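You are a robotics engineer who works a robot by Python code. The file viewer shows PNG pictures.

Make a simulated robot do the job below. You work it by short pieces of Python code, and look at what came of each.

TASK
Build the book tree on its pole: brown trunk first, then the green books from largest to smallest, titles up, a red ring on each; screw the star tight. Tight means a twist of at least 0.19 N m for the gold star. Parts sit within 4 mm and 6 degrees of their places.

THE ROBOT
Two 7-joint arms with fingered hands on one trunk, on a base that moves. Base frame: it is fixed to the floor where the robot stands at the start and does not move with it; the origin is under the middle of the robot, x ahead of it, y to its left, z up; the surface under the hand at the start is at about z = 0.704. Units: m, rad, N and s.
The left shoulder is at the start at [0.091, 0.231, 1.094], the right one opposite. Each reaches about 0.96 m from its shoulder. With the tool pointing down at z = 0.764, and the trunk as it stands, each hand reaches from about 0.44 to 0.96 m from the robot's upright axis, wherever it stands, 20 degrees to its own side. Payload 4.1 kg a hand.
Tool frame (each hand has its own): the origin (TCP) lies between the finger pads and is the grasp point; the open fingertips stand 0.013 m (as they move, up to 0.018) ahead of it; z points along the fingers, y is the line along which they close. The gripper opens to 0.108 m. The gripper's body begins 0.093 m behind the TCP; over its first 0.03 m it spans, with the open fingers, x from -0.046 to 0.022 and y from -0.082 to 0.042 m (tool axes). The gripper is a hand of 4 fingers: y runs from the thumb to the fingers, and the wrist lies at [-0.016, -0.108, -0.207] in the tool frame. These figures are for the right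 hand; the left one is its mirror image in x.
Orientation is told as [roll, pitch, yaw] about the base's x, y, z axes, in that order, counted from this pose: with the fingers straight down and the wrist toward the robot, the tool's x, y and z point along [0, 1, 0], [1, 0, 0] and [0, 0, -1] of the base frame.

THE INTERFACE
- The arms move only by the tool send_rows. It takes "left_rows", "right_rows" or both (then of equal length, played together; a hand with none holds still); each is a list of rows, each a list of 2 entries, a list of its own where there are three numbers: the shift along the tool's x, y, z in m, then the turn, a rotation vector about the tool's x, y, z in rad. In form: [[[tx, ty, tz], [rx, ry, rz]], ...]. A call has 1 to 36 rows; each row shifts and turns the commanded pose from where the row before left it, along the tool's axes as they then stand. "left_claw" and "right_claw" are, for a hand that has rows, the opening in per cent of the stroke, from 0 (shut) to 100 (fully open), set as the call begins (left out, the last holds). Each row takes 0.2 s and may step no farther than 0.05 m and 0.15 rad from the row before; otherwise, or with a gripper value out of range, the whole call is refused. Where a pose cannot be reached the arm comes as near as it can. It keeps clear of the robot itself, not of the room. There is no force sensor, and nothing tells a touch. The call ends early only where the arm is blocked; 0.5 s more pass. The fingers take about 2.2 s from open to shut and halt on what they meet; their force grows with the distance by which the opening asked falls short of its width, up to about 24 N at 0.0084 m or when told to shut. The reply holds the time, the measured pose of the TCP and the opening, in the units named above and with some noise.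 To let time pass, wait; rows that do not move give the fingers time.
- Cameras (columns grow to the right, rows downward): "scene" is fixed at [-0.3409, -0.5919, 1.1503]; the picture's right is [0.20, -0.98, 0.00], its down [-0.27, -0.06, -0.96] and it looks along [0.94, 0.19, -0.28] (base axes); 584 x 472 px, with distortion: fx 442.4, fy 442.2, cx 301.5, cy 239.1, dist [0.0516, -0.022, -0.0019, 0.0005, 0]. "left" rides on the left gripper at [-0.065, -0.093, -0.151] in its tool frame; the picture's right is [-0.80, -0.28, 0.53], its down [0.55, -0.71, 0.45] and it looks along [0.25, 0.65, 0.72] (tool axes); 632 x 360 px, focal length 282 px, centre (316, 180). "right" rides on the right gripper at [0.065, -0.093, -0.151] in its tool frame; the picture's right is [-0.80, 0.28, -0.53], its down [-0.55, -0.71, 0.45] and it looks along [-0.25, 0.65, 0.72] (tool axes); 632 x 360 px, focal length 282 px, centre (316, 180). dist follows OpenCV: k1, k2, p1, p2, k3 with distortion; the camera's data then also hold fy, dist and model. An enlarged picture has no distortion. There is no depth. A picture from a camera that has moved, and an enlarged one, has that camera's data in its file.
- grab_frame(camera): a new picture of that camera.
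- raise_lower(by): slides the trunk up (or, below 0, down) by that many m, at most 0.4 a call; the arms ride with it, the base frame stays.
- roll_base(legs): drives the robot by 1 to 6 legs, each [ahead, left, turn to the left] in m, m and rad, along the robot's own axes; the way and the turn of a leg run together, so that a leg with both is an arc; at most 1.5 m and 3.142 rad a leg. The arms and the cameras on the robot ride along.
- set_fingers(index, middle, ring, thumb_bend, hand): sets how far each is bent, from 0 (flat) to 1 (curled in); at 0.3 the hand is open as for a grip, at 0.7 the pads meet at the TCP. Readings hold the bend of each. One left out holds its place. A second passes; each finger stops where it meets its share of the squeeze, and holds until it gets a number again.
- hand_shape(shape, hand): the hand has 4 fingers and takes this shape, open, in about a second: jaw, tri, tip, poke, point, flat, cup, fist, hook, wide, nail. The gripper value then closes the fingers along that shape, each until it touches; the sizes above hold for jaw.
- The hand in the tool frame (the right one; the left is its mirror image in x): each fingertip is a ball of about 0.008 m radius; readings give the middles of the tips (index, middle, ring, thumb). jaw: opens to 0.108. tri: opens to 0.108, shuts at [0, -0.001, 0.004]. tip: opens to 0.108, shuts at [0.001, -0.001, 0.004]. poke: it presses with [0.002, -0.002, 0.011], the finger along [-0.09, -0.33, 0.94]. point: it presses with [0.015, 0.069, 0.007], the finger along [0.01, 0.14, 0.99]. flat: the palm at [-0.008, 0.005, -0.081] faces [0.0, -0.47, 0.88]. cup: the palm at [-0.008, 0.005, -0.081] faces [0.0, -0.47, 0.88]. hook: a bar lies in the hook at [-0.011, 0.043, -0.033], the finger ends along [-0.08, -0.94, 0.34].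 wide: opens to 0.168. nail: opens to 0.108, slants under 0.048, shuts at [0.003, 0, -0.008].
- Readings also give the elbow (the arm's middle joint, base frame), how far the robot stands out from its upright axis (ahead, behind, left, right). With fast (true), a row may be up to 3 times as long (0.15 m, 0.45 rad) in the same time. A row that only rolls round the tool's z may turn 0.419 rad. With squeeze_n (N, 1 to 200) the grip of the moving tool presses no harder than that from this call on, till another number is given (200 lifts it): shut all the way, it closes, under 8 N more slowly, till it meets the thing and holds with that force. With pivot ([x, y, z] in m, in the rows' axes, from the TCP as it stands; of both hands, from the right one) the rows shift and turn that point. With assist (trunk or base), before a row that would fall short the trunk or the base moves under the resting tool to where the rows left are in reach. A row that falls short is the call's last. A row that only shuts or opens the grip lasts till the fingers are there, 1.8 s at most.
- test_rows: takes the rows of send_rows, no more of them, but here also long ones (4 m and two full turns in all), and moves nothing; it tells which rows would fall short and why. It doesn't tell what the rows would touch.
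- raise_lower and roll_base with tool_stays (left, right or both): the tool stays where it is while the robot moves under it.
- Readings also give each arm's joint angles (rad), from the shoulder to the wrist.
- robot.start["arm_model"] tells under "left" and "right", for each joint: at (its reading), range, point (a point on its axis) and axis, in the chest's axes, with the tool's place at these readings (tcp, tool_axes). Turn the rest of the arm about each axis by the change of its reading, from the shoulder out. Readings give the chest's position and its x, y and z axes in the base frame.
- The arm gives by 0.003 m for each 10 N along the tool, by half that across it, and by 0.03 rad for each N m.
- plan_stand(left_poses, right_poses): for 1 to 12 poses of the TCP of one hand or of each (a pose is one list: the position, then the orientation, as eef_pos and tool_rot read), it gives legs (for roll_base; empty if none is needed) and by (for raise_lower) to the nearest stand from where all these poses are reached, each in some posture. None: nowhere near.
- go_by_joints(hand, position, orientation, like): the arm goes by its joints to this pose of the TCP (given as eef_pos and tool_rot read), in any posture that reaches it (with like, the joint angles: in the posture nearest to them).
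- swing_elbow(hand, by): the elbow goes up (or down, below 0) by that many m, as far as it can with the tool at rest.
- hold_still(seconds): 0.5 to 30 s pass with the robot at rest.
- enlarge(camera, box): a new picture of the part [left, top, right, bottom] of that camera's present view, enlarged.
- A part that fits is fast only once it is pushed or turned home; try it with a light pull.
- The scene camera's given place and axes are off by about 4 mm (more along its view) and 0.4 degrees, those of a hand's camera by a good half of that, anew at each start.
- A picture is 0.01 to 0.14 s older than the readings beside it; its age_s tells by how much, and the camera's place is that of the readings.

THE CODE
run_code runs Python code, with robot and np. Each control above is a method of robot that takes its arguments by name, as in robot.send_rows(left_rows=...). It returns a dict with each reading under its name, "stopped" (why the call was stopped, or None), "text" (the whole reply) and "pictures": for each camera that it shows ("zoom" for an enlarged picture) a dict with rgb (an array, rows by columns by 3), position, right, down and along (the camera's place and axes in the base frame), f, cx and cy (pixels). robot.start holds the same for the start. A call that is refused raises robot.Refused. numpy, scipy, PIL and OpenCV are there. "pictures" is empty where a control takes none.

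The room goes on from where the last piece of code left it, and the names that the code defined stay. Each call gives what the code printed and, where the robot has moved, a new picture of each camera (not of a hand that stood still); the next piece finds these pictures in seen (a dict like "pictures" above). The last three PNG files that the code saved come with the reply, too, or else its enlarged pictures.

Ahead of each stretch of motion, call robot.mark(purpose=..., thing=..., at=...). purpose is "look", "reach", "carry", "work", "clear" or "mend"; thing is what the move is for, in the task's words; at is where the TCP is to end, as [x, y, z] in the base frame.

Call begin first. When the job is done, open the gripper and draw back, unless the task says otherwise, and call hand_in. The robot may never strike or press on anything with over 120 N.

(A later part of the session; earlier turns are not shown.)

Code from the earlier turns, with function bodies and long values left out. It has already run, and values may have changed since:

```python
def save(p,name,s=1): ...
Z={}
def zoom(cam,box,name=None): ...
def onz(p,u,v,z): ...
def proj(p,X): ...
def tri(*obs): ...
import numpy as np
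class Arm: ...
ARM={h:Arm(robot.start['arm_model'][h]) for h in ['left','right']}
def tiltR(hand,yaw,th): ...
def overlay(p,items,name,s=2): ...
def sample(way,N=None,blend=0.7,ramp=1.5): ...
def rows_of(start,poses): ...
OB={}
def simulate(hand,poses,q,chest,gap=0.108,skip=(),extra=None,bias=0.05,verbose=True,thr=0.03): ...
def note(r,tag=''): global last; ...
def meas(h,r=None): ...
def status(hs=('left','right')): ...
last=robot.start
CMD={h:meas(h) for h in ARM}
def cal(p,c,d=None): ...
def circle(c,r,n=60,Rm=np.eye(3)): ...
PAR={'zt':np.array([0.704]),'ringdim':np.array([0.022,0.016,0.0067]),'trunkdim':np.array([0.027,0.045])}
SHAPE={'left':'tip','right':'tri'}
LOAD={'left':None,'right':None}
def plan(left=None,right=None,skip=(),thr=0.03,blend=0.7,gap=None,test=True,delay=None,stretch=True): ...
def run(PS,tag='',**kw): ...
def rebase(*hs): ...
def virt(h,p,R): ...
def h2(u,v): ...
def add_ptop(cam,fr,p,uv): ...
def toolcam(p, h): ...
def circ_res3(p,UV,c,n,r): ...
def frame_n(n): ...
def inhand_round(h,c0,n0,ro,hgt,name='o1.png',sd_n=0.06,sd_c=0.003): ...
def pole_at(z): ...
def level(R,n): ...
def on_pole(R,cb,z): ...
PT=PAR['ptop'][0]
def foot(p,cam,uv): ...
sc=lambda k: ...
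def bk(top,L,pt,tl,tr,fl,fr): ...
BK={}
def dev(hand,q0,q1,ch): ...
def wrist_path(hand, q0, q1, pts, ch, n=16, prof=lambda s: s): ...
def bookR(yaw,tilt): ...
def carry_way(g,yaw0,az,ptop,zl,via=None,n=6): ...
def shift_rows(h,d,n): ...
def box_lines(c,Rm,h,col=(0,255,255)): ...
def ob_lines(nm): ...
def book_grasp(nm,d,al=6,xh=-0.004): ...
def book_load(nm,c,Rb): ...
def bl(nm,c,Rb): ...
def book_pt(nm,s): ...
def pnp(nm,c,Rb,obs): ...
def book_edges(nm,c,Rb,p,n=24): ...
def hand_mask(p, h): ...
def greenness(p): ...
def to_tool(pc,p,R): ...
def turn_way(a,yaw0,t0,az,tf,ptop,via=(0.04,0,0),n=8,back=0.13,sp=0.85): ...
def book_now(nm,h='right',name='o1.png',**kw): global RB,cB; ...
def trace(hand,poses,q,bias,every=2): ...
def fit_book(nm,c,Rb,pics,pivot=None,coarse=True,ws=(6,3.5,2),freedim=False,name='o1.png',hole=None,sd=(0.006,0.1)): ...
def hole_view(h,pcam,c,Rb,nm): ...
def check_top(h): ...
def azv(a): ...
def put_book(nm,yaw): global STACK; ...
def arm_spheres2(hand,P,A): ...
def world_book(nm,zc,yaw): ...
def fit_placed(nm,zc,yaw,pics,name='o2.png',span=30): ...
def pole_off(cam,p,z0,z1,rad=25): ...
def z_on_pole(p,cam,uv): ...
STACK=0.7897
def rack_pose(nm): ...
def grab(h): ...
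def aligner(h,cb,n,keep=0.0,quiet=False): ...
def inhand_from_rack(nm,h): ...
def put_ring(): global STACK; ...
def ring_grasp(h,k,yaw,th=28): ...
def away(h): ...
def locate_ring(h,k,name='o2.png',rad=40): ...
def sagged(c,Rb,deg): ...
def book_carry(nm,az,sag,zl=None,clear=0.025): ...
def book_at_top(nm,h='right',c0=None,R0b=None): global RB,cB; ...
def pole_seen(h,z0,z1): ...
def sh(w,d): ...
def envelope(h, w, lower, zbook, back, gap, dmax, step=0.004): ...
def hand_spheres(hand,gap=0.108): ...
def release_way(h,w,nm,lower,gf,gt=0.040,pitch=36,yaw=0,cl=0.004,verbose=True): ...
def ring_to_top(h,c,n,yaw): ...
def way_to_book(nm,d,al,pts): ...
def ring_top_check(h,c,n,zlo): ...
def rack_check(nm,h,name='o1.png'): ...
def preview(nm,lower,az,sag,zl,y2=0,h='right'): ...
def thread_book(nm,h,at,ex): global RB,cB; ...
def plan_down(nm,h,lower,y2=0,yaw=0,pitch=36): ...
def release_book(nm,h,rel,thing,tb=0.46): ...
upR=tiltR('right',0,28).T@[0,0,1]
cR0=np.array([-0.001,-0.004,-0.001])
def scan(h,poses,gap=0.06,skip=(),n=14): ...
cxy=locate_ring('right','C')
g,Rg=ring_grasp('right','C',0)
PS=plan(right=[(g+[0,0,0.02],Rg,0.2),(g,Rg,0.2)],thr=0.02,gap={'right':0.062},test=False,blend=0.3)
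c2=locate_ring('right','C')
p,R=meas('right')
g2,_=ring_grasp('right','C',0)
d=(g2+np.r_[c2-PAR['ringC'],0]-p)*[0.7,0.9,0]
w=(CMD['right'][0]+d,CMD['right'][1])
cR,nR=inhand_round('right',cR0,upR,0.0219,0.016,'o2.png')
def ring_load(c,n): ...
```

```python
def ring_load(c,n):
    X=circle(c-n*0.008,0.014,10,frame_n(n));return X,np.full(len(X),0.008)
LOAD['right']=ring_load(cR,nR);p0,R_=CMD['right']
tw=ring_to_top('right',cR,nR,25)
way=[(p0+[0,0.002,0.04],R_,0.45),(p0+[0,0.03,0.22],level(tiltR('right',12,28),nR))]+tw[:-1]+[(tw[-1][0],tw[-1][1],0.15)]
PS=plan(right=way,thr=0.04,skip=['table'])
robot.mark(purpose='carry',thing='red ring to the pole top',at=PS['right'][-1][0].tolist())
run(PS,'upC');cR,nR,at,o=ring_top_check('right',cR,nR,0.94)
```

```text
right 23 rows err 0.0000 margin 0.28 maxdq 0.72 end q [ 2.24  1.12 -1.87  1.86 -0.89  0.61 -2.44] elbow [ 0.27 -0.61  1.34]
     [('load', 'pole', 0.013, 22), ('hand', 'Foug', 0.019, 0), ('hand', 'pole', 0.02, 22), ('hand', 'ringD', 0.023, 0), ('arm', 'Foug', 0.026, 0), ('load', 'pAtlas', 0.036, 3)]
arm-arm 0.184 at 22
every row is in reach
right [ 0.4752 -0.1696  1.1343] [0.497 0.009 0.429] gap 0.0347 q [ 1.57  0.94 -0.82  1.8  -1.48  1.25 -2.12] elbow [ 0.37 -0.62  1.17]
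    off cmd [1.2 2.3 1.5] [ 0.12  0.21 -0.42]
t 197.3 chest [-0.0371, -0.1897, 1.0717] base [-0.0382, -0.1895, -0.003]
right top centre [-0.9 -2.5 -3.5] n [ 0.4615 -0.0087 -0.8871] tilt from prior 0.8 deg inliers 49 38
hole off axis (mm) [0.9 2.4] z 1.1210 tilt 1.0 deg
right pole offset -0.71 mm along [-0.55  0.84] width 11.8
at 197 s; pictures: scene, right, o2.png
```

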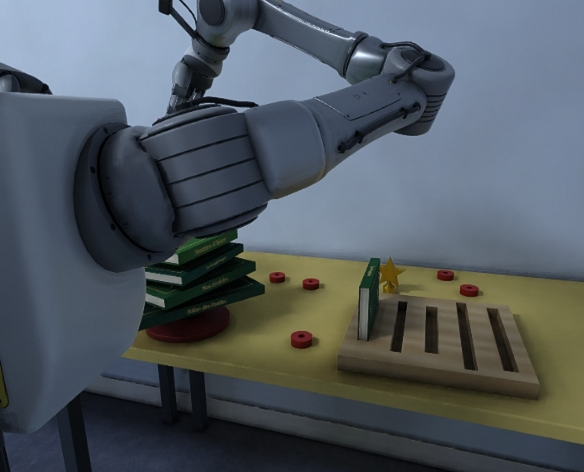

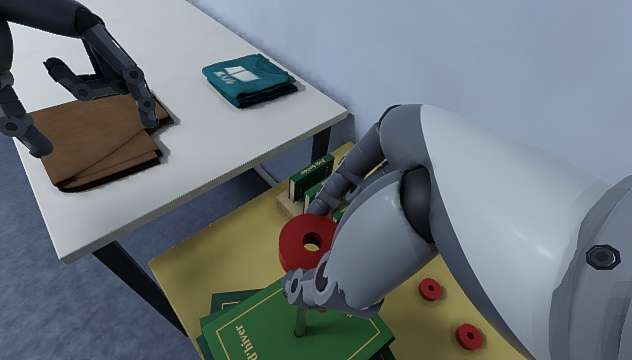

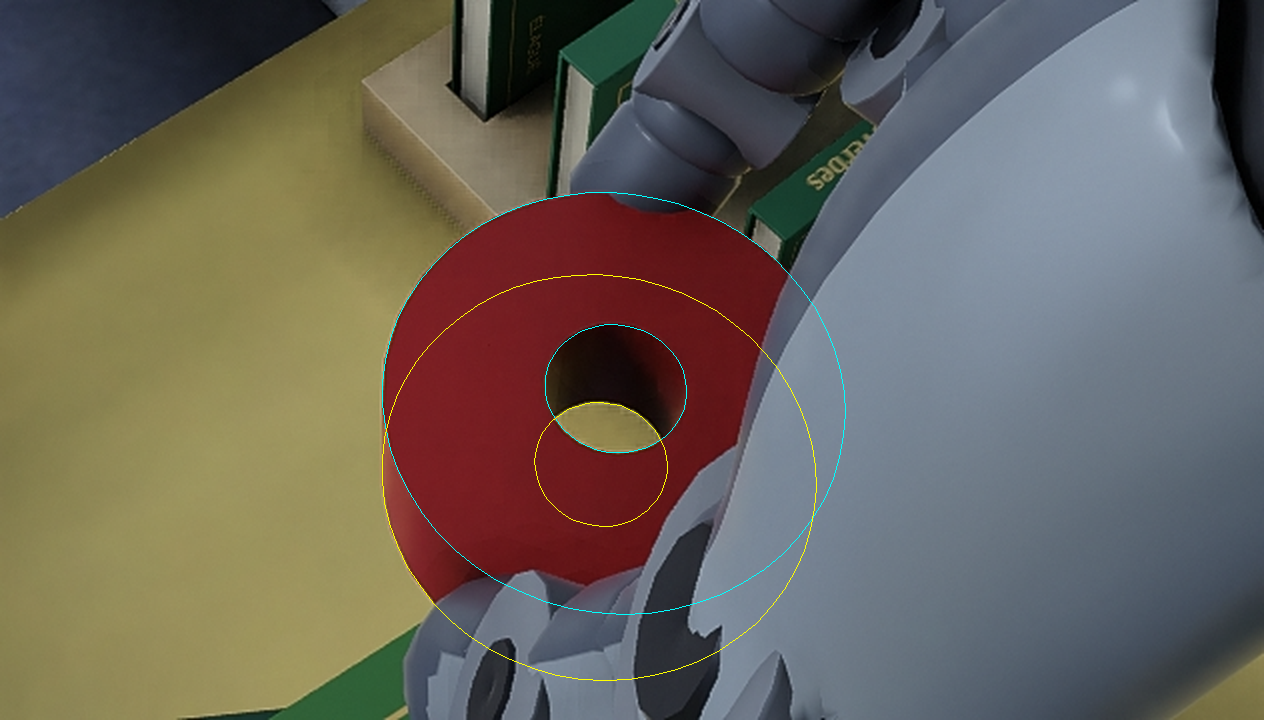

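```python
def side_check(h,c,n,name='o1.png'):
    o_='left' if h=='right' else 'right';p,R=meas(h);pc=grab(o_);u,v=proj(pc,pole_at(PT+0.008));u=int(np.clip(u,70,562));v=int(np.clip(v,45,315))
    z=cal(zoom(o_,[u-70,v-45,u+70,v+45]),o_);F=frame_n(R@n);cw=p+R@c
    overlay(z,[('line',circle(cw,0.0219,60,F)),('line',circle(cw,0.0067,60,F)),('line',circle(cw-R@n*0.016,0.0219,60,F),(255,255,0)),('line',circle(pole_at(PT),0.003)),('line',circle(pole_at(PT-0.018),0.006))],name,2)
side_check('right',cR,nR);print(pole_seen('left',0.94,1.06))
Z['W1']=robot.grab_frame(camera='right')['pictures']['right']
```

```text
left pole offset -0.84 mm along [0.91 0.42] width 12.0
(array([0.9055, 0.4244]), np.float64(-0.0008421500732472111))
at 197 s; pictures: o1.png
```

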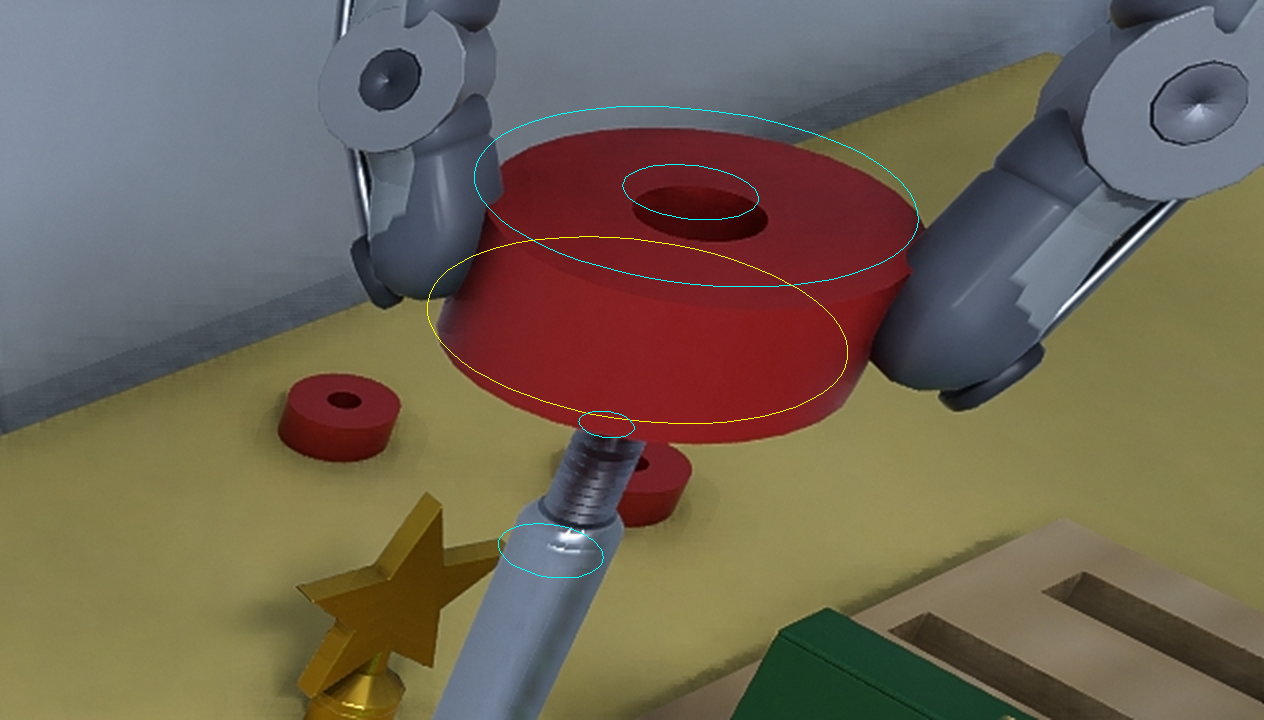

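```python
ex=np.array([0.9,0.3])
PS=plan(right=[sh(at(PT+0.006,0.1),ex),sh(at(PT-0.02,0.14),ex),sh(at(PT-0.04,0.3),ex)],blend=0.3,test=False,thr=0.005)
robot.mark(purpose='carry',thing='red ring down the pole onto the fourth book',at=at(STACK+0.001)[0].tolist())
run(PS,'inC')
cR,nR=inhand_round('right',cR,nR,0.0219,0.016,'o2.png');at=aligner('right',cR-nR*0.016,nR,keep=0.6)
PS=plan(right=[at(1.03,.5),at(STACK+0.018,.65),at(STACK+0.001,.2)],blend=0.3,thr=0.02,test=False)
```

```text
right 10 rows err 0.0000 margin 0.64 maxdq 0.02 end q [ 1.48  0.95 -0.85  1.87 -1.55  1.19 -2.12] elbow [ 0.37 -0.63  1.15]
     [('load', 'pole', -0.002, 4)]
arm-arm 0.184 at 0
right [ 0.4767 -0.1725  1.0814] [0.477 0.007 0.439] gap 0.0348 q [ 1.49  0.94 -0.85  1.87 -1.56  1.2  -2.11] elbow [ 0.37 -0.63  1.14]
    off cmd [2.8 1.2 2.2] [0.03 0.05 0.16]
t 199.8 chest [-0.0371, -0.1898, 1.0717] base [-0.0382, -0.1895, -0.003]
right top centre [-0.9 -2.9 -3.5] n [ 0.4562 -0.0055 -0.8898] tilt from prior 0.4 deg inliers 50 31
hole off axis (mm) [ 2.1 -0.9] z 1.0682 tilt 0.2 deg
right 10 rows err 0.0000 margin 0.52 maxdq 0.05 end q [ 1.23  0.92 -0.98  2.   -1.85  1.   -2.06] elbow [ 0.36 -0.64  1.05]
     [('load', 'pole', -0.002, 0), ('load', 'pSentiers', -0.002, 9), ('hand', 'pSentiers', -0.001, 9), ('hand', 'pole', 0.009, 0)]
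arm-arm 0.187 at 0
at 200 s; pictures: scene, right, o2.png
```

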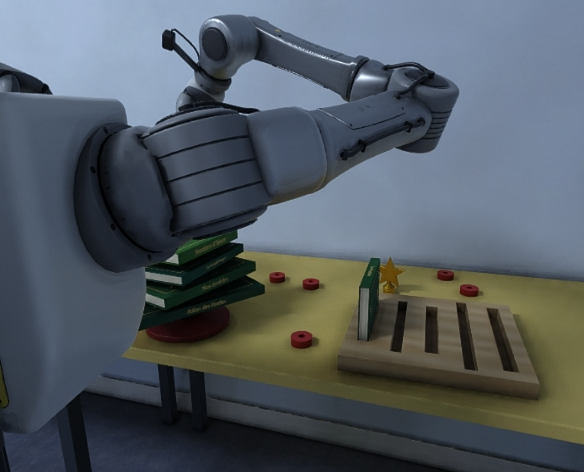

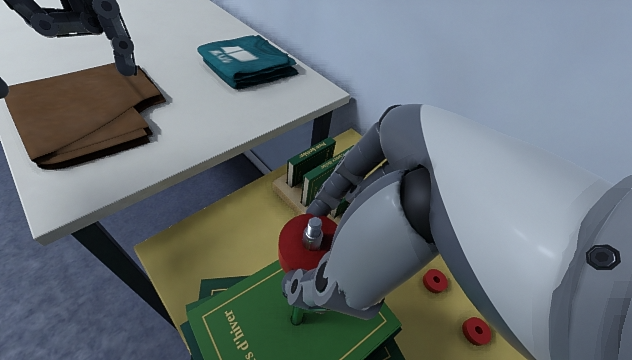

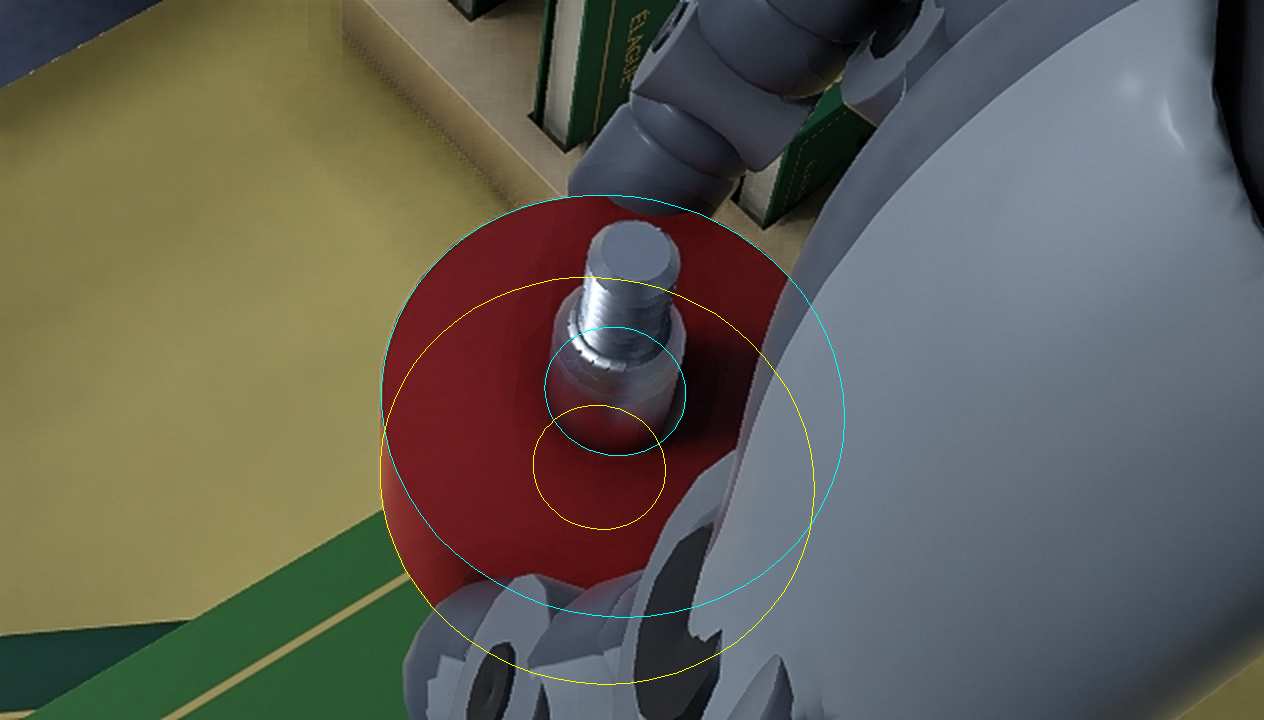

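```python
PS=plan(right=[at(1.03,.5),at(STACK+0.018,.65),at(STACK+0.002,.2)],blend=0.3,thr=0.0,test=False)
run(PS,'downC');c3,n3=inhand_round('right',cR,nR,0.0219,0.016,'o2.png');_=aligner('right',c3-n3*0.016,n3);print(STACK)
p,R=meas('right')
if abs((p+R@(c3-n3*0.016))[2]-STACK)<0.005:
    robot.mark(purpose='clear',thing='red ring',at=CMD['right'][0].tolist())
    run({'right':[CMD['right']]},'oC',right_claw=68);LOAD['right']=None;put_ring()
```

```text
right 9 rows err 0.0000 margin 0.52 maxdq 0.05 end q [ 1.23  0.92 -0.98  2.   -1.85  1.   -2.06] elbow [ 0.36 -0.64  1.05]
     [('load', 'pole', -0.002, 0), ('load', 'pSentiers', -0.001, 8)]
arm-arm 0.187 at 0
right [ 0.4744 -0.1739  0.917 ] [0.477 0.009 0.439] gap 0.0355 q [ 1.24  0.92 -0.99  2.   -1.85  1.   -2.06] elbow [ 0.37 -0.65  1.05]
    off cmd [ 1.2 -0.7  2. ] [0.11 0.31 0.16]
t 202.1 chest [-0.0373, -0.1895, 1.072] base [-0.0382, -0.1895, -0.003]
right top centre [-0.  -2.6 -4.2] n [ 0.4568 -0.0049 -0.8895] tilt from prior 0.1 deg inliers 42 26
hole off axis (mm) [-0.3 -2. ] z 0.9048 tilt 0.3 deg
0.9020008531802425
right [ 0.4753 -0.1744  0.9168] [0.475 0.01  0.437] gap 0.0779 q [ 1.24  0.92 -0.99  2.   -1.85  1.   -2.06] elbow [ 0.37 -0.65  1.05]
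    off cmd [ 2.1 -1.2  1.8] [-0.02  0.31  0.04]
t 204.0 chest [-0.0375, -0.1899, 1.072] base [-0.0382, -0.1895, -0.003]
at 204 s; pictures: scene, right, o2.png
```

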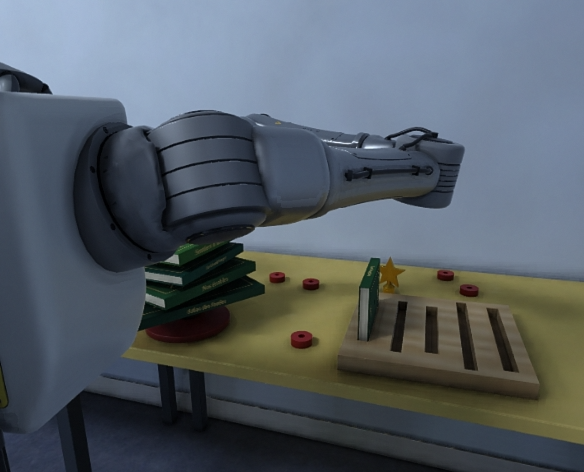

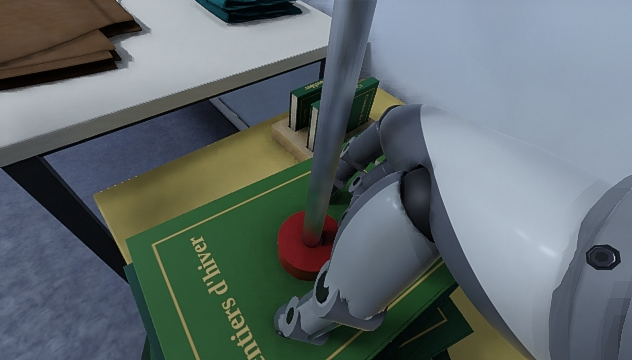

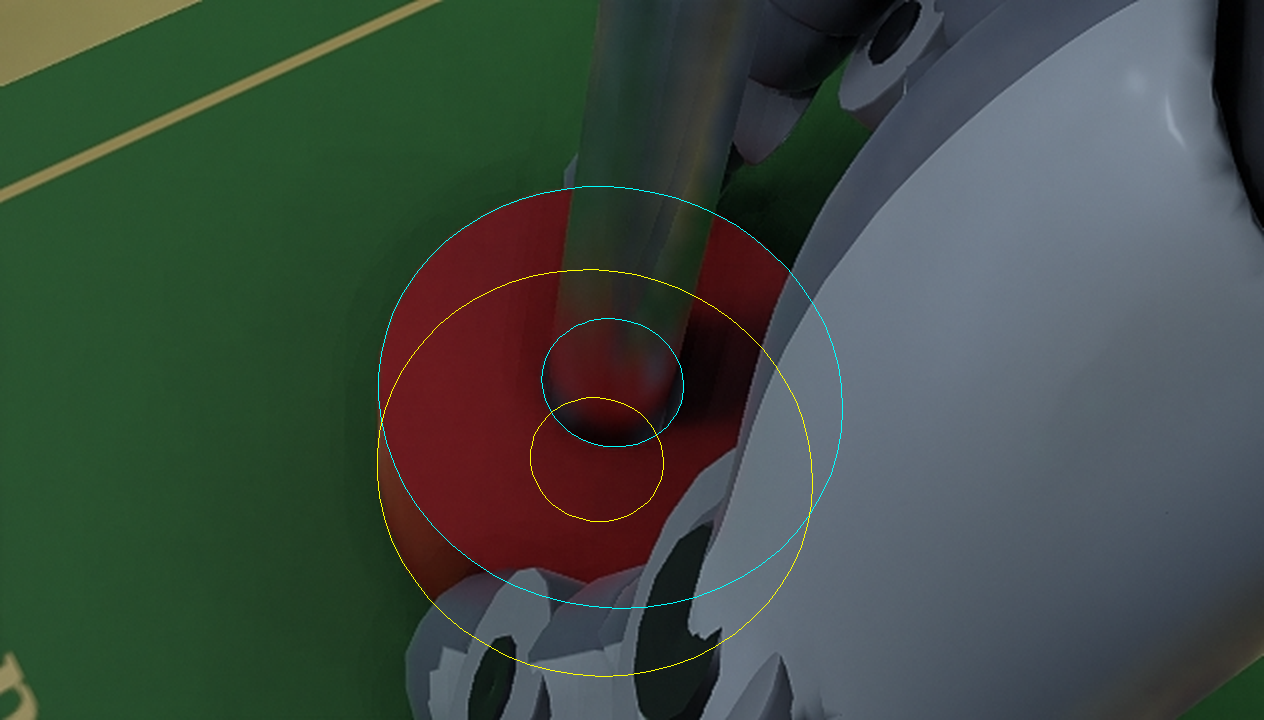

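```python
nm='Foug';p0,R_=CMD['right'];aw=away('right');ch=np.array(last['chest position'])
w1=[(p0+aw*0.04+[0,0,0.018],R_,0.5),(p0+aw*0.085+[0,0,0.05],R_,0.9)]
q1=trace('right',sample([CMD['right']]+w1),np.array(last['right_joint angles']),0.002)[-1];print(q1)
d=0.025;g,Rg_,c_,Rb_=book_grasp(nm,d,al=2,xh=-0.0015);pre=g+[0,0,d+0.03]
qT,e,P=ARM['right'].ik(pre,Rg_,[1.5,1.3,-1.6,1.5,-0.7,1.2,1.2],ch,it=60,bias=0.002);print(qT,e)
wp=wrist_path('right',q1,qT,[w1[-1][0],np.array([0.56,-0.38,1.02]),np.array([0.55,-0.50,1.0]),pre+[0,0,0.04]],ch,n=12)
way=w1+[(x,R) for x,R,q in wp[:-1]]+[(pre+[0,0,0.03],Rg_),(pre,Rg_,0.4)]
PS=plan(right=way,thr=0.05,gap={'right':0.078})
print(np.round(trace('right',PS['right'],np.array(last['right_joint angles']),0.002)[::3],2))
```

```text
[ 1.2137  1.0952 -0.9141  1.8977 -1.578   0.9888 -2.3596]
[ 1.4006  1.5527 -1.718   1.6068 -0.66    1.0539  1.6064] 7.627587600754611e-08
right 45 rows err 0.0000 margin 0.52 maxdq 0.11 end q [ 1.1   1.53 -1.3   1.58 -0.8   1.15  1.71] elbow [ 0.19 -0.78  1.12]
     [('hand', 'pSentiers', 0.003, 0), ('hand', 'pring0.902', 0.015, 0), ('hand', 'pole', 0.017, 0), ('hand', 'pring0.863', 0.034, 0), ('hand', 'Foug', 0.037, 44), ('hand', 'pVerger', 0.042, 0)]
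arm-arm 0.240 at 0
every row is in reach
[[ 1.23  0.94 -0.99  1.99 -1.83  0.99 -2.08]
 [ 1.21  1.08 -0.92  1.91 -1.61  0.99 -2.3 ]
 [ 1.21  1.16 -0.91  1.87 -1.53  1.04 -2.05]
 [ 1.2   1.22 -0.91  1.86 -1.48  1.08 -1.72]
 [ 1.2   1.29 -0.91  1.84 -1.43  1.11 -1.39]
 [ 1.2   1.35 -0.92  1.83 -1.37  1.13 -1.05]
 [ 1.19  1.41 -0.93  1.83 -1.31  1.14 -0.71]
 [ 1.18  1.46 -0.95  1.83 -1.24  1.15 -0.38]
 [ 1.18  1.52 -0.98  1.83 -1.16  1.15 -0.05]
 [ 1.18  1.56 -1.01  1.81 -1.09  1.15  0.27]
 [ 1.17  1.58 -1.05  1.78 -1.03  1.15  0.59]
 [ 1.17  1.59 -1.1   1.76 -0.96  1.15  0.91]
 [ 1.16  1.59 -1.16  1.72 -0.9   1.15  1.21]
 [ 1.15  1.57 -1.22  1.65 -0.84  1.17  1.51]
 [ 1.13  1.54 -1.29  1.58 -0.8   1.18  1.73]]
at 204 s; pictures: scene
```

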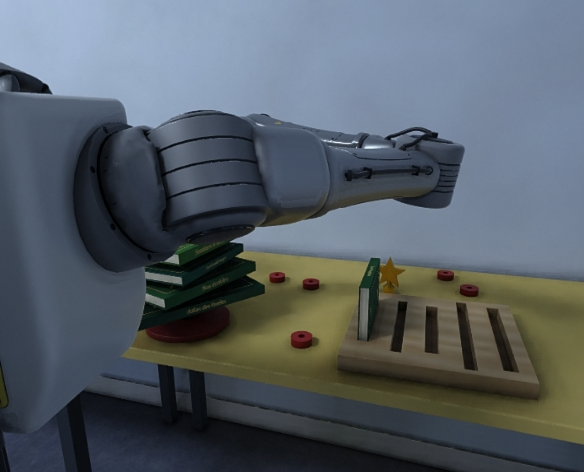

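```python
W=[CMD['right']]+[(w1[0][0],R_,0.4),(w1[1][0],R_,0.7)]+way[2:-1]+[(pre,Rg_,0.3)]
PS={'right':sample(W,36,blend=0.7)};rows=rows_of(CMD['right'],PS['right']);print(max(np.linalg.norm(r[1]) for r in rows),max(np.linalg.norm(r[0]) for r in rows))
simulate('right',PS['right'],np.array(last['right_joint angles']),ch,gap=0.078,thr=0.04,bias=0.002)
robot.mark(purpose='reach',thing='fifth green book',at=g.tolist())
run(PS,'toFoug',fast=True)
note(robot.hand_shape(shape='jaw',hand='right'),'jawR');SHAPE['right']='jaw';status(['right'])
dF=rack_check(nm,'right')
```

```text
0.17561271341410087 0.033567757998067244
right 36 rows err 0.0000 margin 0.52 maxdq 0.15 end q [ 1.1   1.53 -1.3   1.58 -0.8   1.15  1.71] elbow [ 0.19 -0.78  1.12]
     [('hand', 'pSentiers', 0.003, 0), ('hand', 'pring0.902', 0.016, 0), ('hand', 'pole', 0.017, 0), ('hand', 'pring0.863', 0.034, 0), ('hand', 'Foug', 0.037, 35)]
right [ 0.4962 -0.5636  0.8704] [0.005 0.038 1.493] gap 0.0751 q [ 1.1   1.53 -1.28  1.59 -0.82  1.16  1.73] elbow [ 0.19 -0.78  1.12]
    off cmd [1.1 0.1 1.1] [-0.15  0.3   0.13]
t 212.2 chest [-0.0377, -0.1913, 1.0725] base [-0.0382, -0.1895, -0.003]
right [ 0.4962 -0.5636  0.8704] [0.005 0.038 1.493] gap 0.1026 q [ 1.1   1.53 -1.28  1.59 -0.82  1.16  1.73] elbow [ 0.19 -0.78  1.12]
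    off cmd [1.1 0.1 1.1] [-0.15  0.3   0.13]
t 213.1 chest [-0.0377, -0.1913, 1.0725] base [-0.0382, -0.1895, -0.003]
Foug pts 71 inl 71 c [ 497.  -565.1  792.7] +- [0.2 0.7 1.6] turn [-0.1  0.1  0.1] dims [173.6  19.3 106.3]
rack: seen - expected (mm) [ 0.4 -0.8  6.5]
at 213 s; pictures: scene, right, o1.png
```

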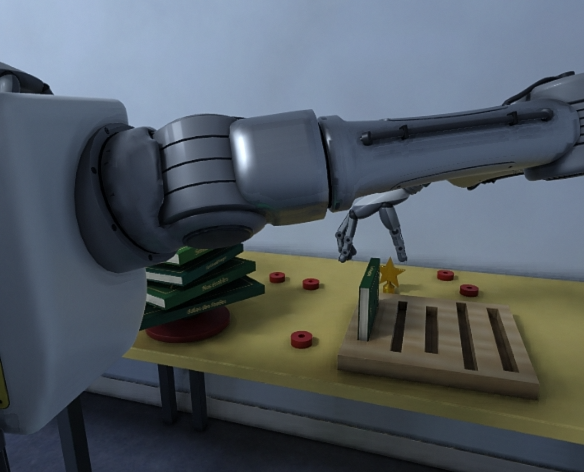

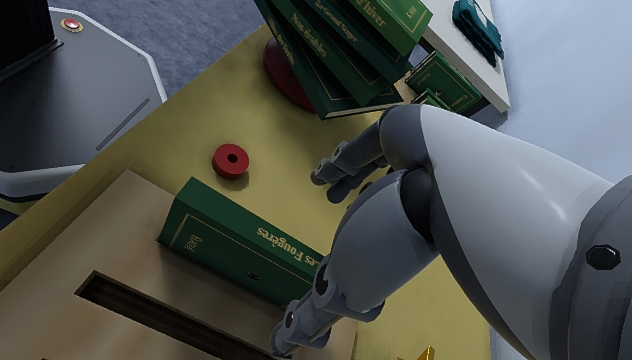

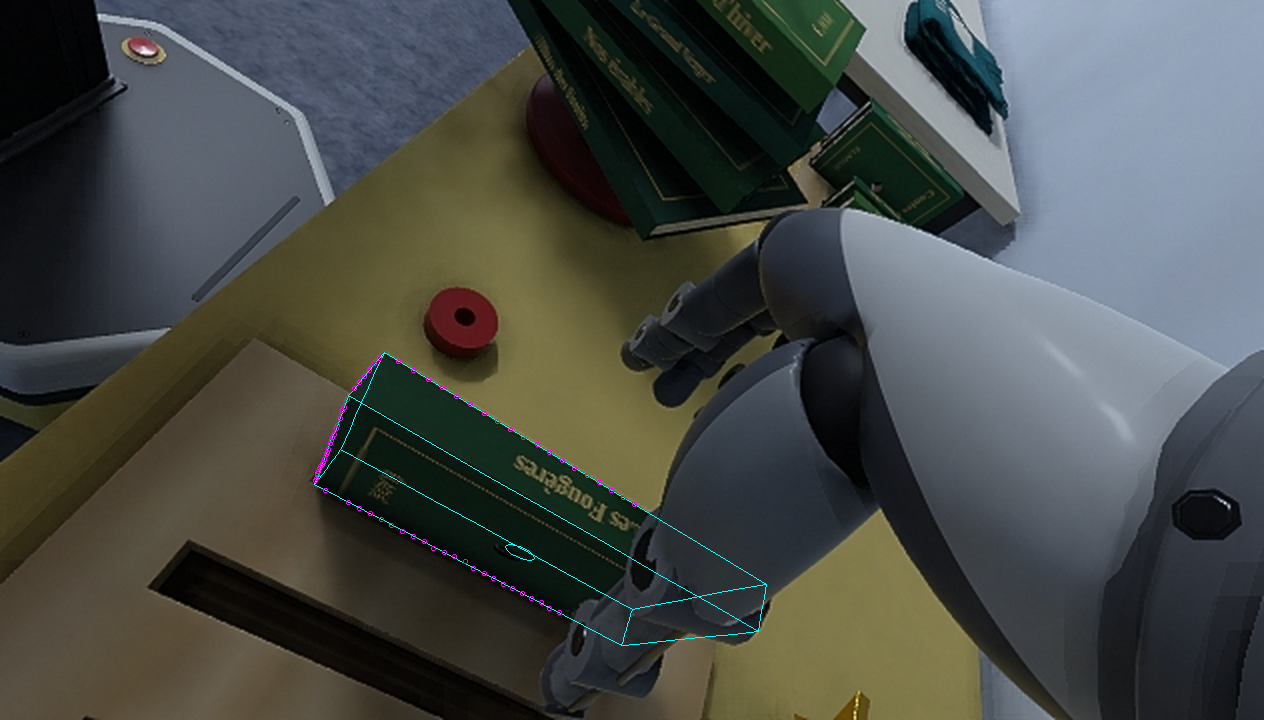

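```python
pl=grab('left');pr=grab('right');b=BK[nm];c,Rb=rack_pose(nm)
u,v=proj(pl,c);zl=cal(zoom('left',[int(u-70),int(v-50),min(632,int(u+70)),int(v+45)]),'left')
zr=cal(zoom('right',[145,165,345,320]),'right')
for z_,n_ in ((zl,'o1.png'),(zr,'o2.png')):
    overlay(z_,box_lines(c,Rb,np.array([b['L'],b['t'],b['W']])/2)+[('line',circle(c+s*Rb[:,1]*b['t']/2,0.0072,24,Rb[:,[2,0,1]])) for s in ((-1,) if z_ is zl else (1,))],n_,2)
```

```text
at 213 s; pictures: o1.png, o2.png
```

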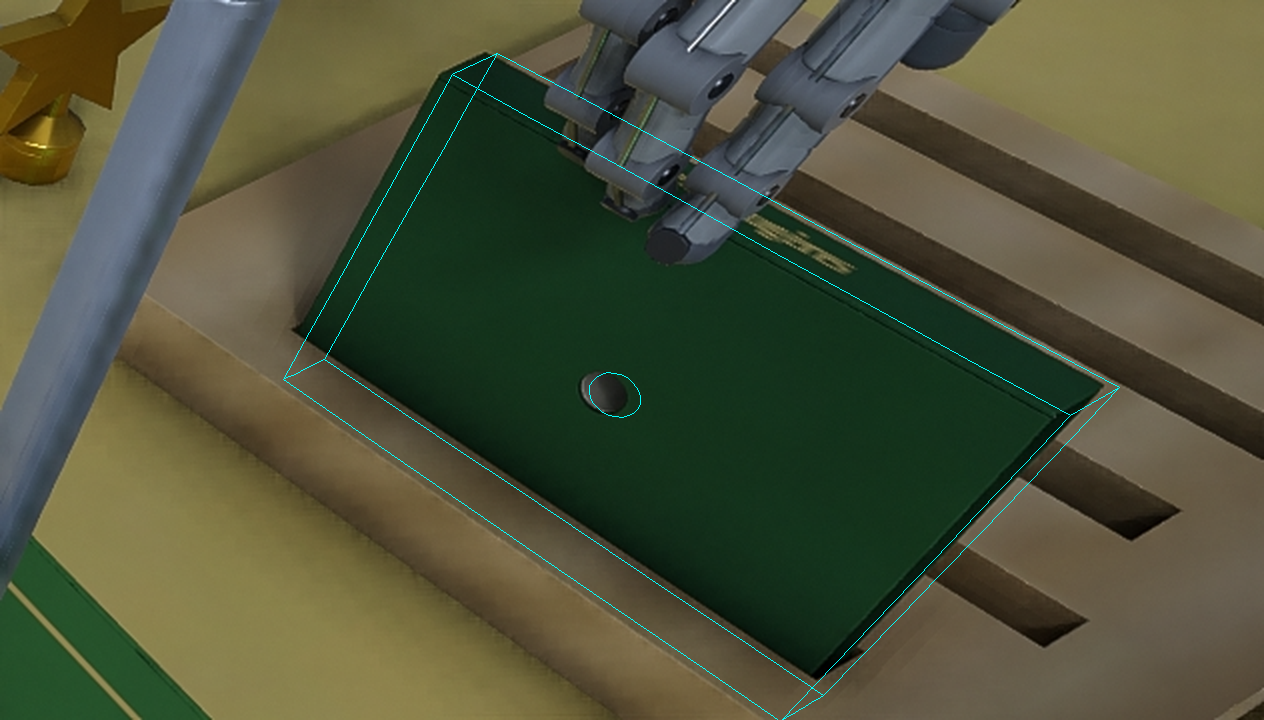

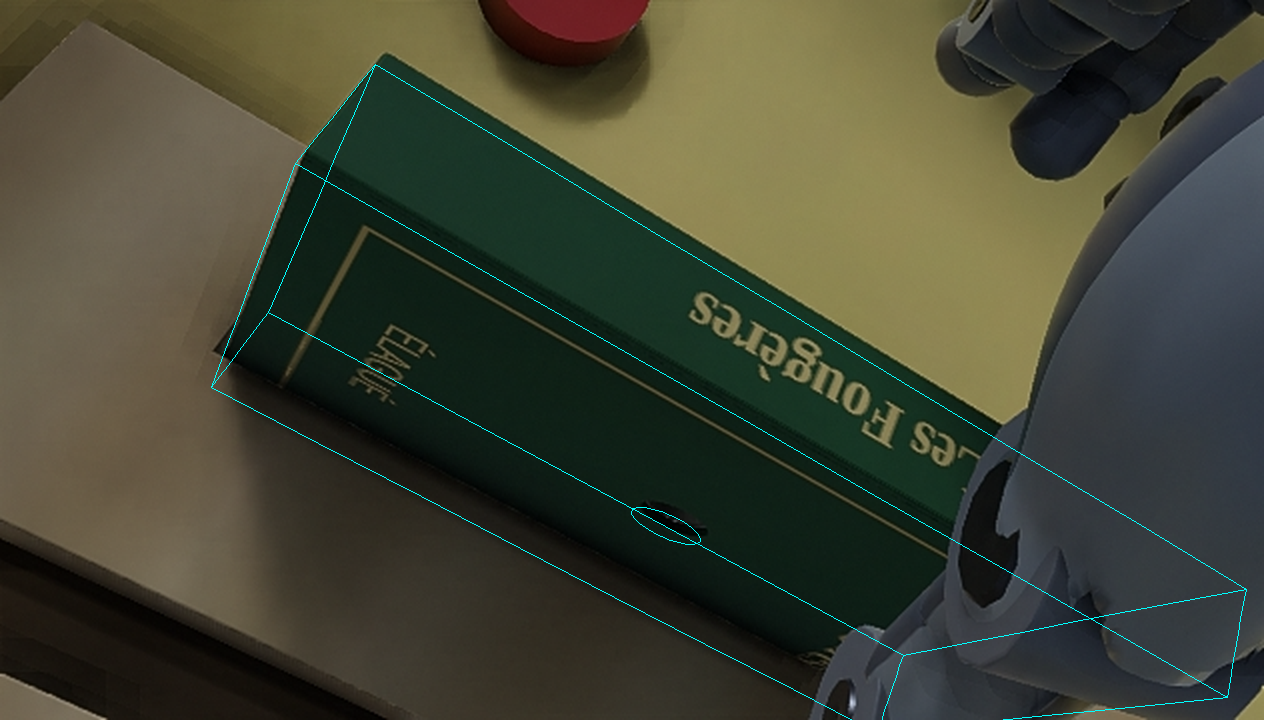

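```python
A,e1=tri((zr,*h2(386,52)),(zl,*h2(1058,417)));B,e2=tri((zr,*h2(303,152)),(zl,*h2(1103,386)));print(A,e1,B,e2)
ax=azv(-4.6);m=(A+B)/2+ax*b['L']/2;print(m-b['mid'])
A2=onz(zr,*h2(386,52),0.8393);B2=onz(zr,*h2(303,152),0.8393);m2=(A2+B2)/2+ax*b['L']/2;print(m2-b['mid'],np.linalg.norm(A2-B2))
b['mid']=np.r_[(m2[:2]*2+m[:2])/3,0.8393]
gF,RF,cB,RB=book_grasp(nm,0.025,al=2,xh=-0.0015);p,R=meas('right');CMD['right']=((CMD['right'][0]+p)/2,CMD['right'][1])
PS=plan(right=[(gF+[0,0,0.04],RF,0.2),(gF,RF,0.25)],blend=0.3,test=False,gap={'right':0.04})
run(PS,'dFoug',right_claw=34);print(last['right_fingertips'])
```

```text
[ 0.4117 -0.5451  0.8393] [0.0005, 0.0005] [ 0.4105 -0.5649  0.8392] [0.0012, 0.0012]
[ 0.0011  0.0023 -0.0001]
[0.0002 0.0022 0.    ] 0.01992376179582872
right 7 rows err 0.0000 margin 0.86 maxdq 0.02 end q [ 1.02  1.48 -1.31  1.57 -0.82  1.07  1.67] elbow [ 0.2  -0.78  1.1 ]
     [('hand', 'Foug', 0.007, 4)]
arm-arm 0.320 at 0
right [ 0.4972 -0.5622  0.8165] [0.005 0.038 1.493] gap 0.0357 q [ 1.02  1.48 -1.3   1.57 -0.83  1.07  1.68] elbow [ 0.2  -0.78  1.1 ]
    off cmd [ 1.6 -0.8  2.2] [-0.15  0.3   0.13]
t 215.0 chest [-0.0377, -0.1913, 1.0725] base [-0.0382, -0.1895, -0.003]
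[[0.0076, 0.024, 0.0044], [-0.0102, 0.0249, 0.0033], [-0.0276, 0.0269, 0.0004], [-0.0005, -0.0227, 0.0022]]
at 215 s; pictures: scene, right
```

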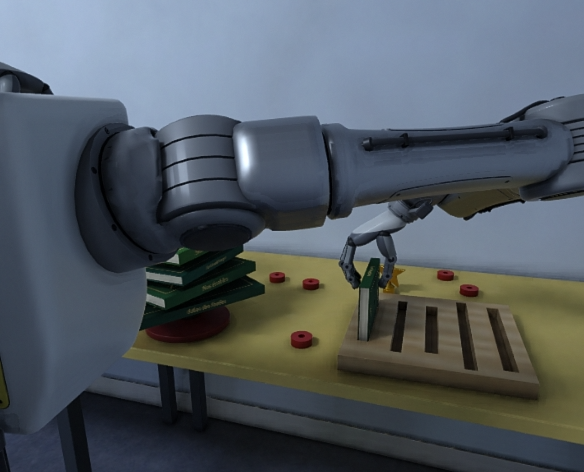

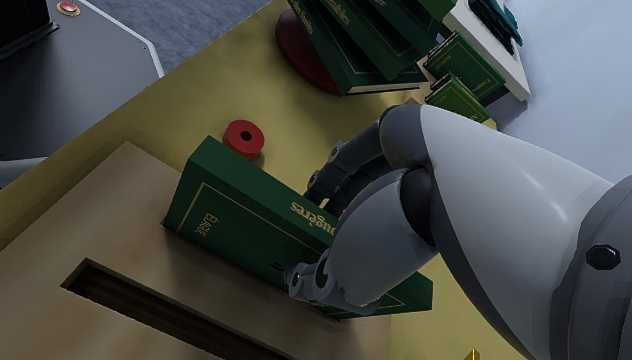

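```python
cB,RB=inhand_from_rack(nm,'right')
run({'right':[CMD['right']]},'gF',right_claw=0,squeeze_n=200);OB.pop(nm);LOAD['right']=book_load(nm,cB,RB);print(last['right_fingertips'])
pr,Rr=CMD['right']
PS=plan(right=[(pr+[0,0,0.03],Rr,0.35),(pr+[0.005,0,0.12],Rr,0.9)],thr=0.02,blend=0.4,skip=['rackR'],test=False)
robot.mark(purpose='carry',thing='fifth green book to the pole top, title up',at=(pole_at(PT)+[0,-0.04,0.035]).tolist())
run(PS,'liftF');book_now(nm)
for az in (70,76,82): preview(nm,'pSentiers',az,3,0.98,y2=4)
```

```text
right [ 0.4958 -0.5631  0.8166] [0.004 0.038 1.495] gap 0.0148 q [ 1.02  1.48 -1.3   1.57 -0.83  1.07  1.67] elbow [ 0.2  -0.78  1.1 ]
    off cmd [ 0.2 -1.7  2.3] [-0.16  0.24  0.25]
t 216.9 chest [-0.0376, -0.1914, 1.0725] base [-0.0382, -0.1895, -0.003]
[[0.0086, 0.0151, 0.004], [-0.0085, 0.0151, 0.0039], [-0.0281, 0.0151, -0.0006], [0.0002, -0.0153, 0.003]]
right 6 rows err 0.0000 margin 0.74 maxdq 0.06 end q [ 1.19  1.54 -1.25  1.55 -0.8   1.27  1.79] elbow [ 0.19 -0.78  1.14]
     [('load', 'table', 0.007, 0)]
arm-arm 0.319 at 5
right [ 0.5003 -0.5599  0.9383] [0.002 0.037 1.493] gap 0.0142 q [ 1.19  1.54 -1.23  1.57 -0.81  1.28  1.81] elbow [ 0.19 -0.78  1.14]
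    off cmd [-0.3  1.5  4. ] [-0.11  0.12  0.14]
t 218.6 chest [-0.0375, -0.1915, 1.0725] base [-0.0382, -0.1895, -0.003]
Foug pts 104 inl 104 c [-0.2  1.4 39.4] +- [0.1 0.1 0.3] turn [ 0.6 -0.   1.1] dims [173.6  19.3 128.5]
az 70 34 rows [ 1.35  1.25 -0.86  2.11 -1.27  0.81 -0.02] j4max 2.16 j6max 1.85
underside above ring (mm) [39, 31, 22, 15, 12, 8, -1] pole room [22, 20, 16, 12, 10, 25, 57] grip depth 0.030
right 9 rows err 0.0000 margin 0.31 maxdq 0.05 end q [ 1.05  1.2  -1.03  2.2  -1.63  0.56 -0.04] elbow [ 0.28 -0.73  1.06]
     []
right 11 rows err 0.0000 margin 0.32 maxdq 0.10 end q [ 1.37  1.18 -1.17  2.12 -1.44  1.19 -0.07] elbow [ 0.31 -0.7   1.13]
     []
az 76 34 rows [ 1.3   1.23 -0.83  2.05 -1.14  0.85 -0.24] j4max 2.07 j6max 1.85
underside above ring (mm) [39, 29, 21, 15, 12, 7, -1] pole room [22, 20, 16, 12, 10, 25, 57] grip depth 0.030
right 9 rows err 0.0000 margin 0.39 maxdq 0.04 end q [ 0.98  1.17 -0.98  2.12 -1.4   0.61 -0.37] elbow [ 0.28 -0.73  1.03]
     []
right 11 rows err 0.0000 margin 0.40 maxdq 0.10 end q [ 1.34  1.17 -1.16  2.06 -1.39  1.2  -0.26] elbow [ 0.31 -0.7   1.12]
     []
az 82 35 rows [ 1.26  1.19 -0.81  1.98 -1.04  0.91 -0.43] j4max 1.98 j6max 1.86
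underside above ring (mm) [39, 29, 21, 15, 11, 7, -1] pole room [22, 20, 16, 12, 10, 25, 57] grip depth 0.030
right 9 rows err 0.0000 margin 0.46 maxdq 0.04 end q [ 0.93  1.13 -0.93  2.04 -1.25  0.7  -0.61] elbow [ 0.28 -0.72  1.01]
     []
right 11 rows err 0.0000 margin 0.47 maxdq 0.09 end q [ 1.32  1.16 -1.14  1.99 -1.35  1.24 -0.43] elbow [ 0.32 -0.7   1.11]
     []
at 219 s; pictures: scene, right, o1.png
```

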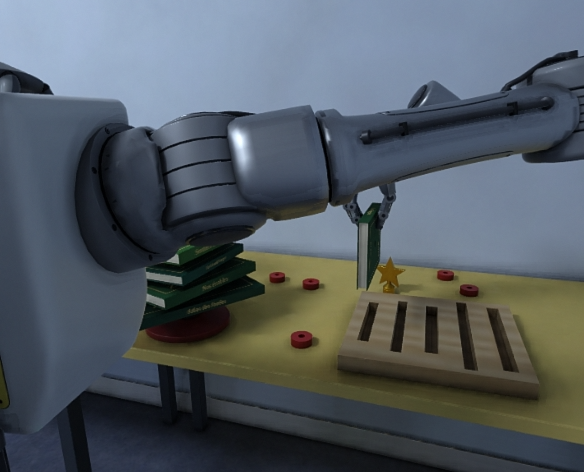

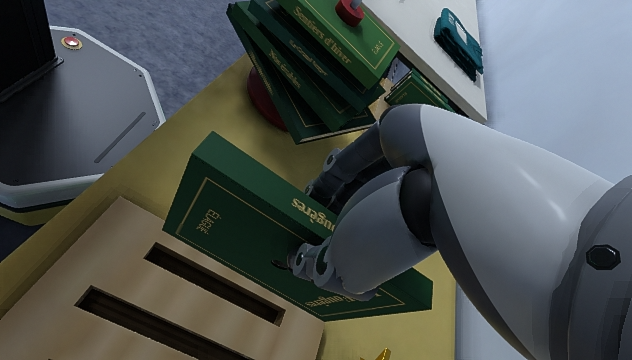

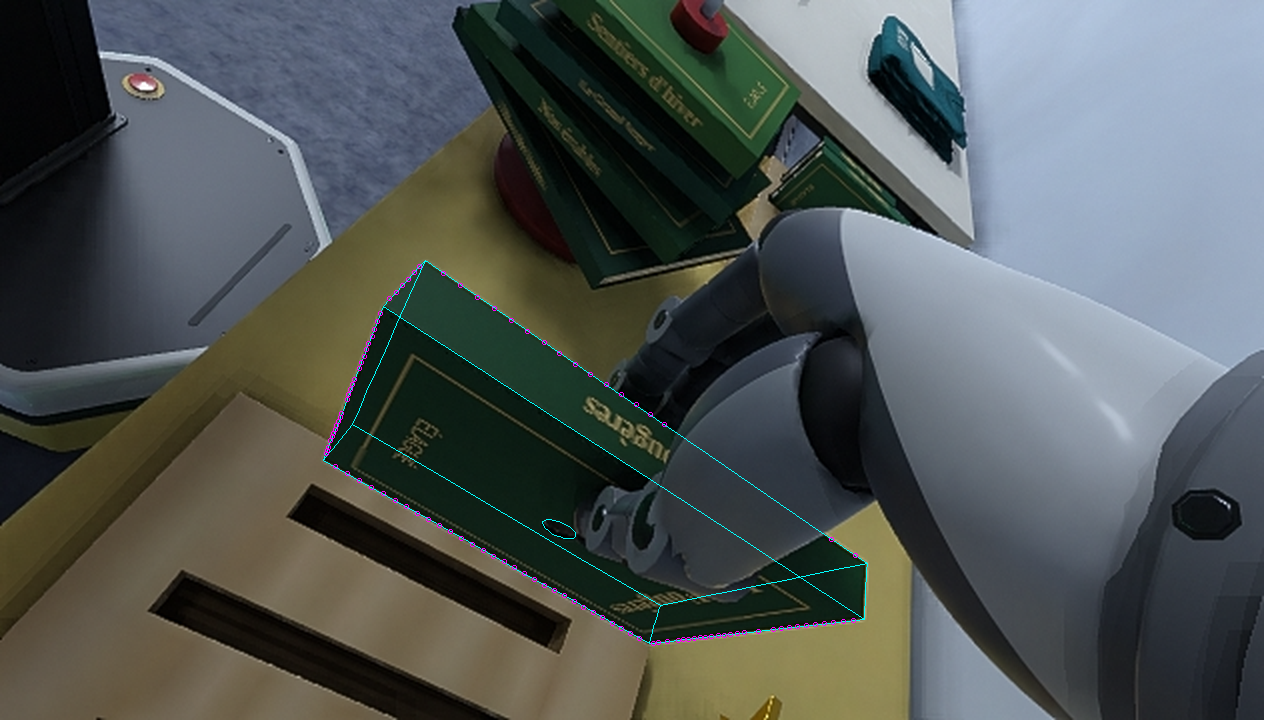

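```python
way,cE,RE=book_carry(nm,80,3.5,zl=0.98)
way[-1]=(way[-1][0],way[-1][1],0.35)
PS=plan(right=way,thr=0.04)
Q=trace('right',PS['right'],np.array(last['right_joint angles']),0.002);print(np.abs(np.diff(Q,axis=0)).max(),len(Q))
if np.abs(np.diff(Q,axis=0)).max()<0.25:
    if len(Q)>36: PS={'right':sample([CMD['right']]+way,36)};print(max(np.linalg.norm(r[1]) for r in rows_of(CMD['right'],PS['right'])))
    run(PS,'carryF');at=book_at_top(nm,'right',cE,RE)
    o=pole_seen('left',0.94,1.04);print(o)
```

```text
right 38 rows err 0.0000 margin 0.15 maxdq 0.14 end q [ 1.27  1.2  -0.82  2.   -1.06  0.88 -0.38] elbow [ 0.3  -0.71  1.12]
     [('load', 'pole', 0.025, 37), ('hand', 'pole', 0.028, 37)]
arm-arm 0.144 at 37
every row is in reach
0.13898779808301076 38
0.12508480883321782
right [ 0.4698 -0.2128  1.1443] [2.88  1.486 1.134] gap 0.0142 q [ 1.31  1.22 -0.87  2.01 -1.04  0.85 -0.39] elbow [ 0.3  -0.72  1.12]
    off cmd [3.4 1.1 2.2] [-0.34  0.04 -0.15]
t 226.5 chest [-0.0359, -0.189, 1.0719] base [-0.0382, -0.1895, -0.003]
Foug pts 71 inl 71 c [-0.2  3.5 39.8] +- [0.1 0.1 0.2] turn [ 0.2 -0.1  0.6] dims [173.6  19.3 128.5]
Foug pts 137 inl 100 c [ 0.1  5.2 42.3] +- [0.1 0.1 0.2] turn [ 0.3 -0.2 -0.3] dims [173.6  19.3 128.5]
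hole off axis (mm) [4.4 4.2] z 1.1329 tilt 0.3 deg
left pole offset 0.43 mm along [0.91 0.42] width 12.0
(array([0.9066, 0.4219]), np.float64(0.0004291470573414141))
at 226 s; pictures: scene, right, o1.png, o2.png
```

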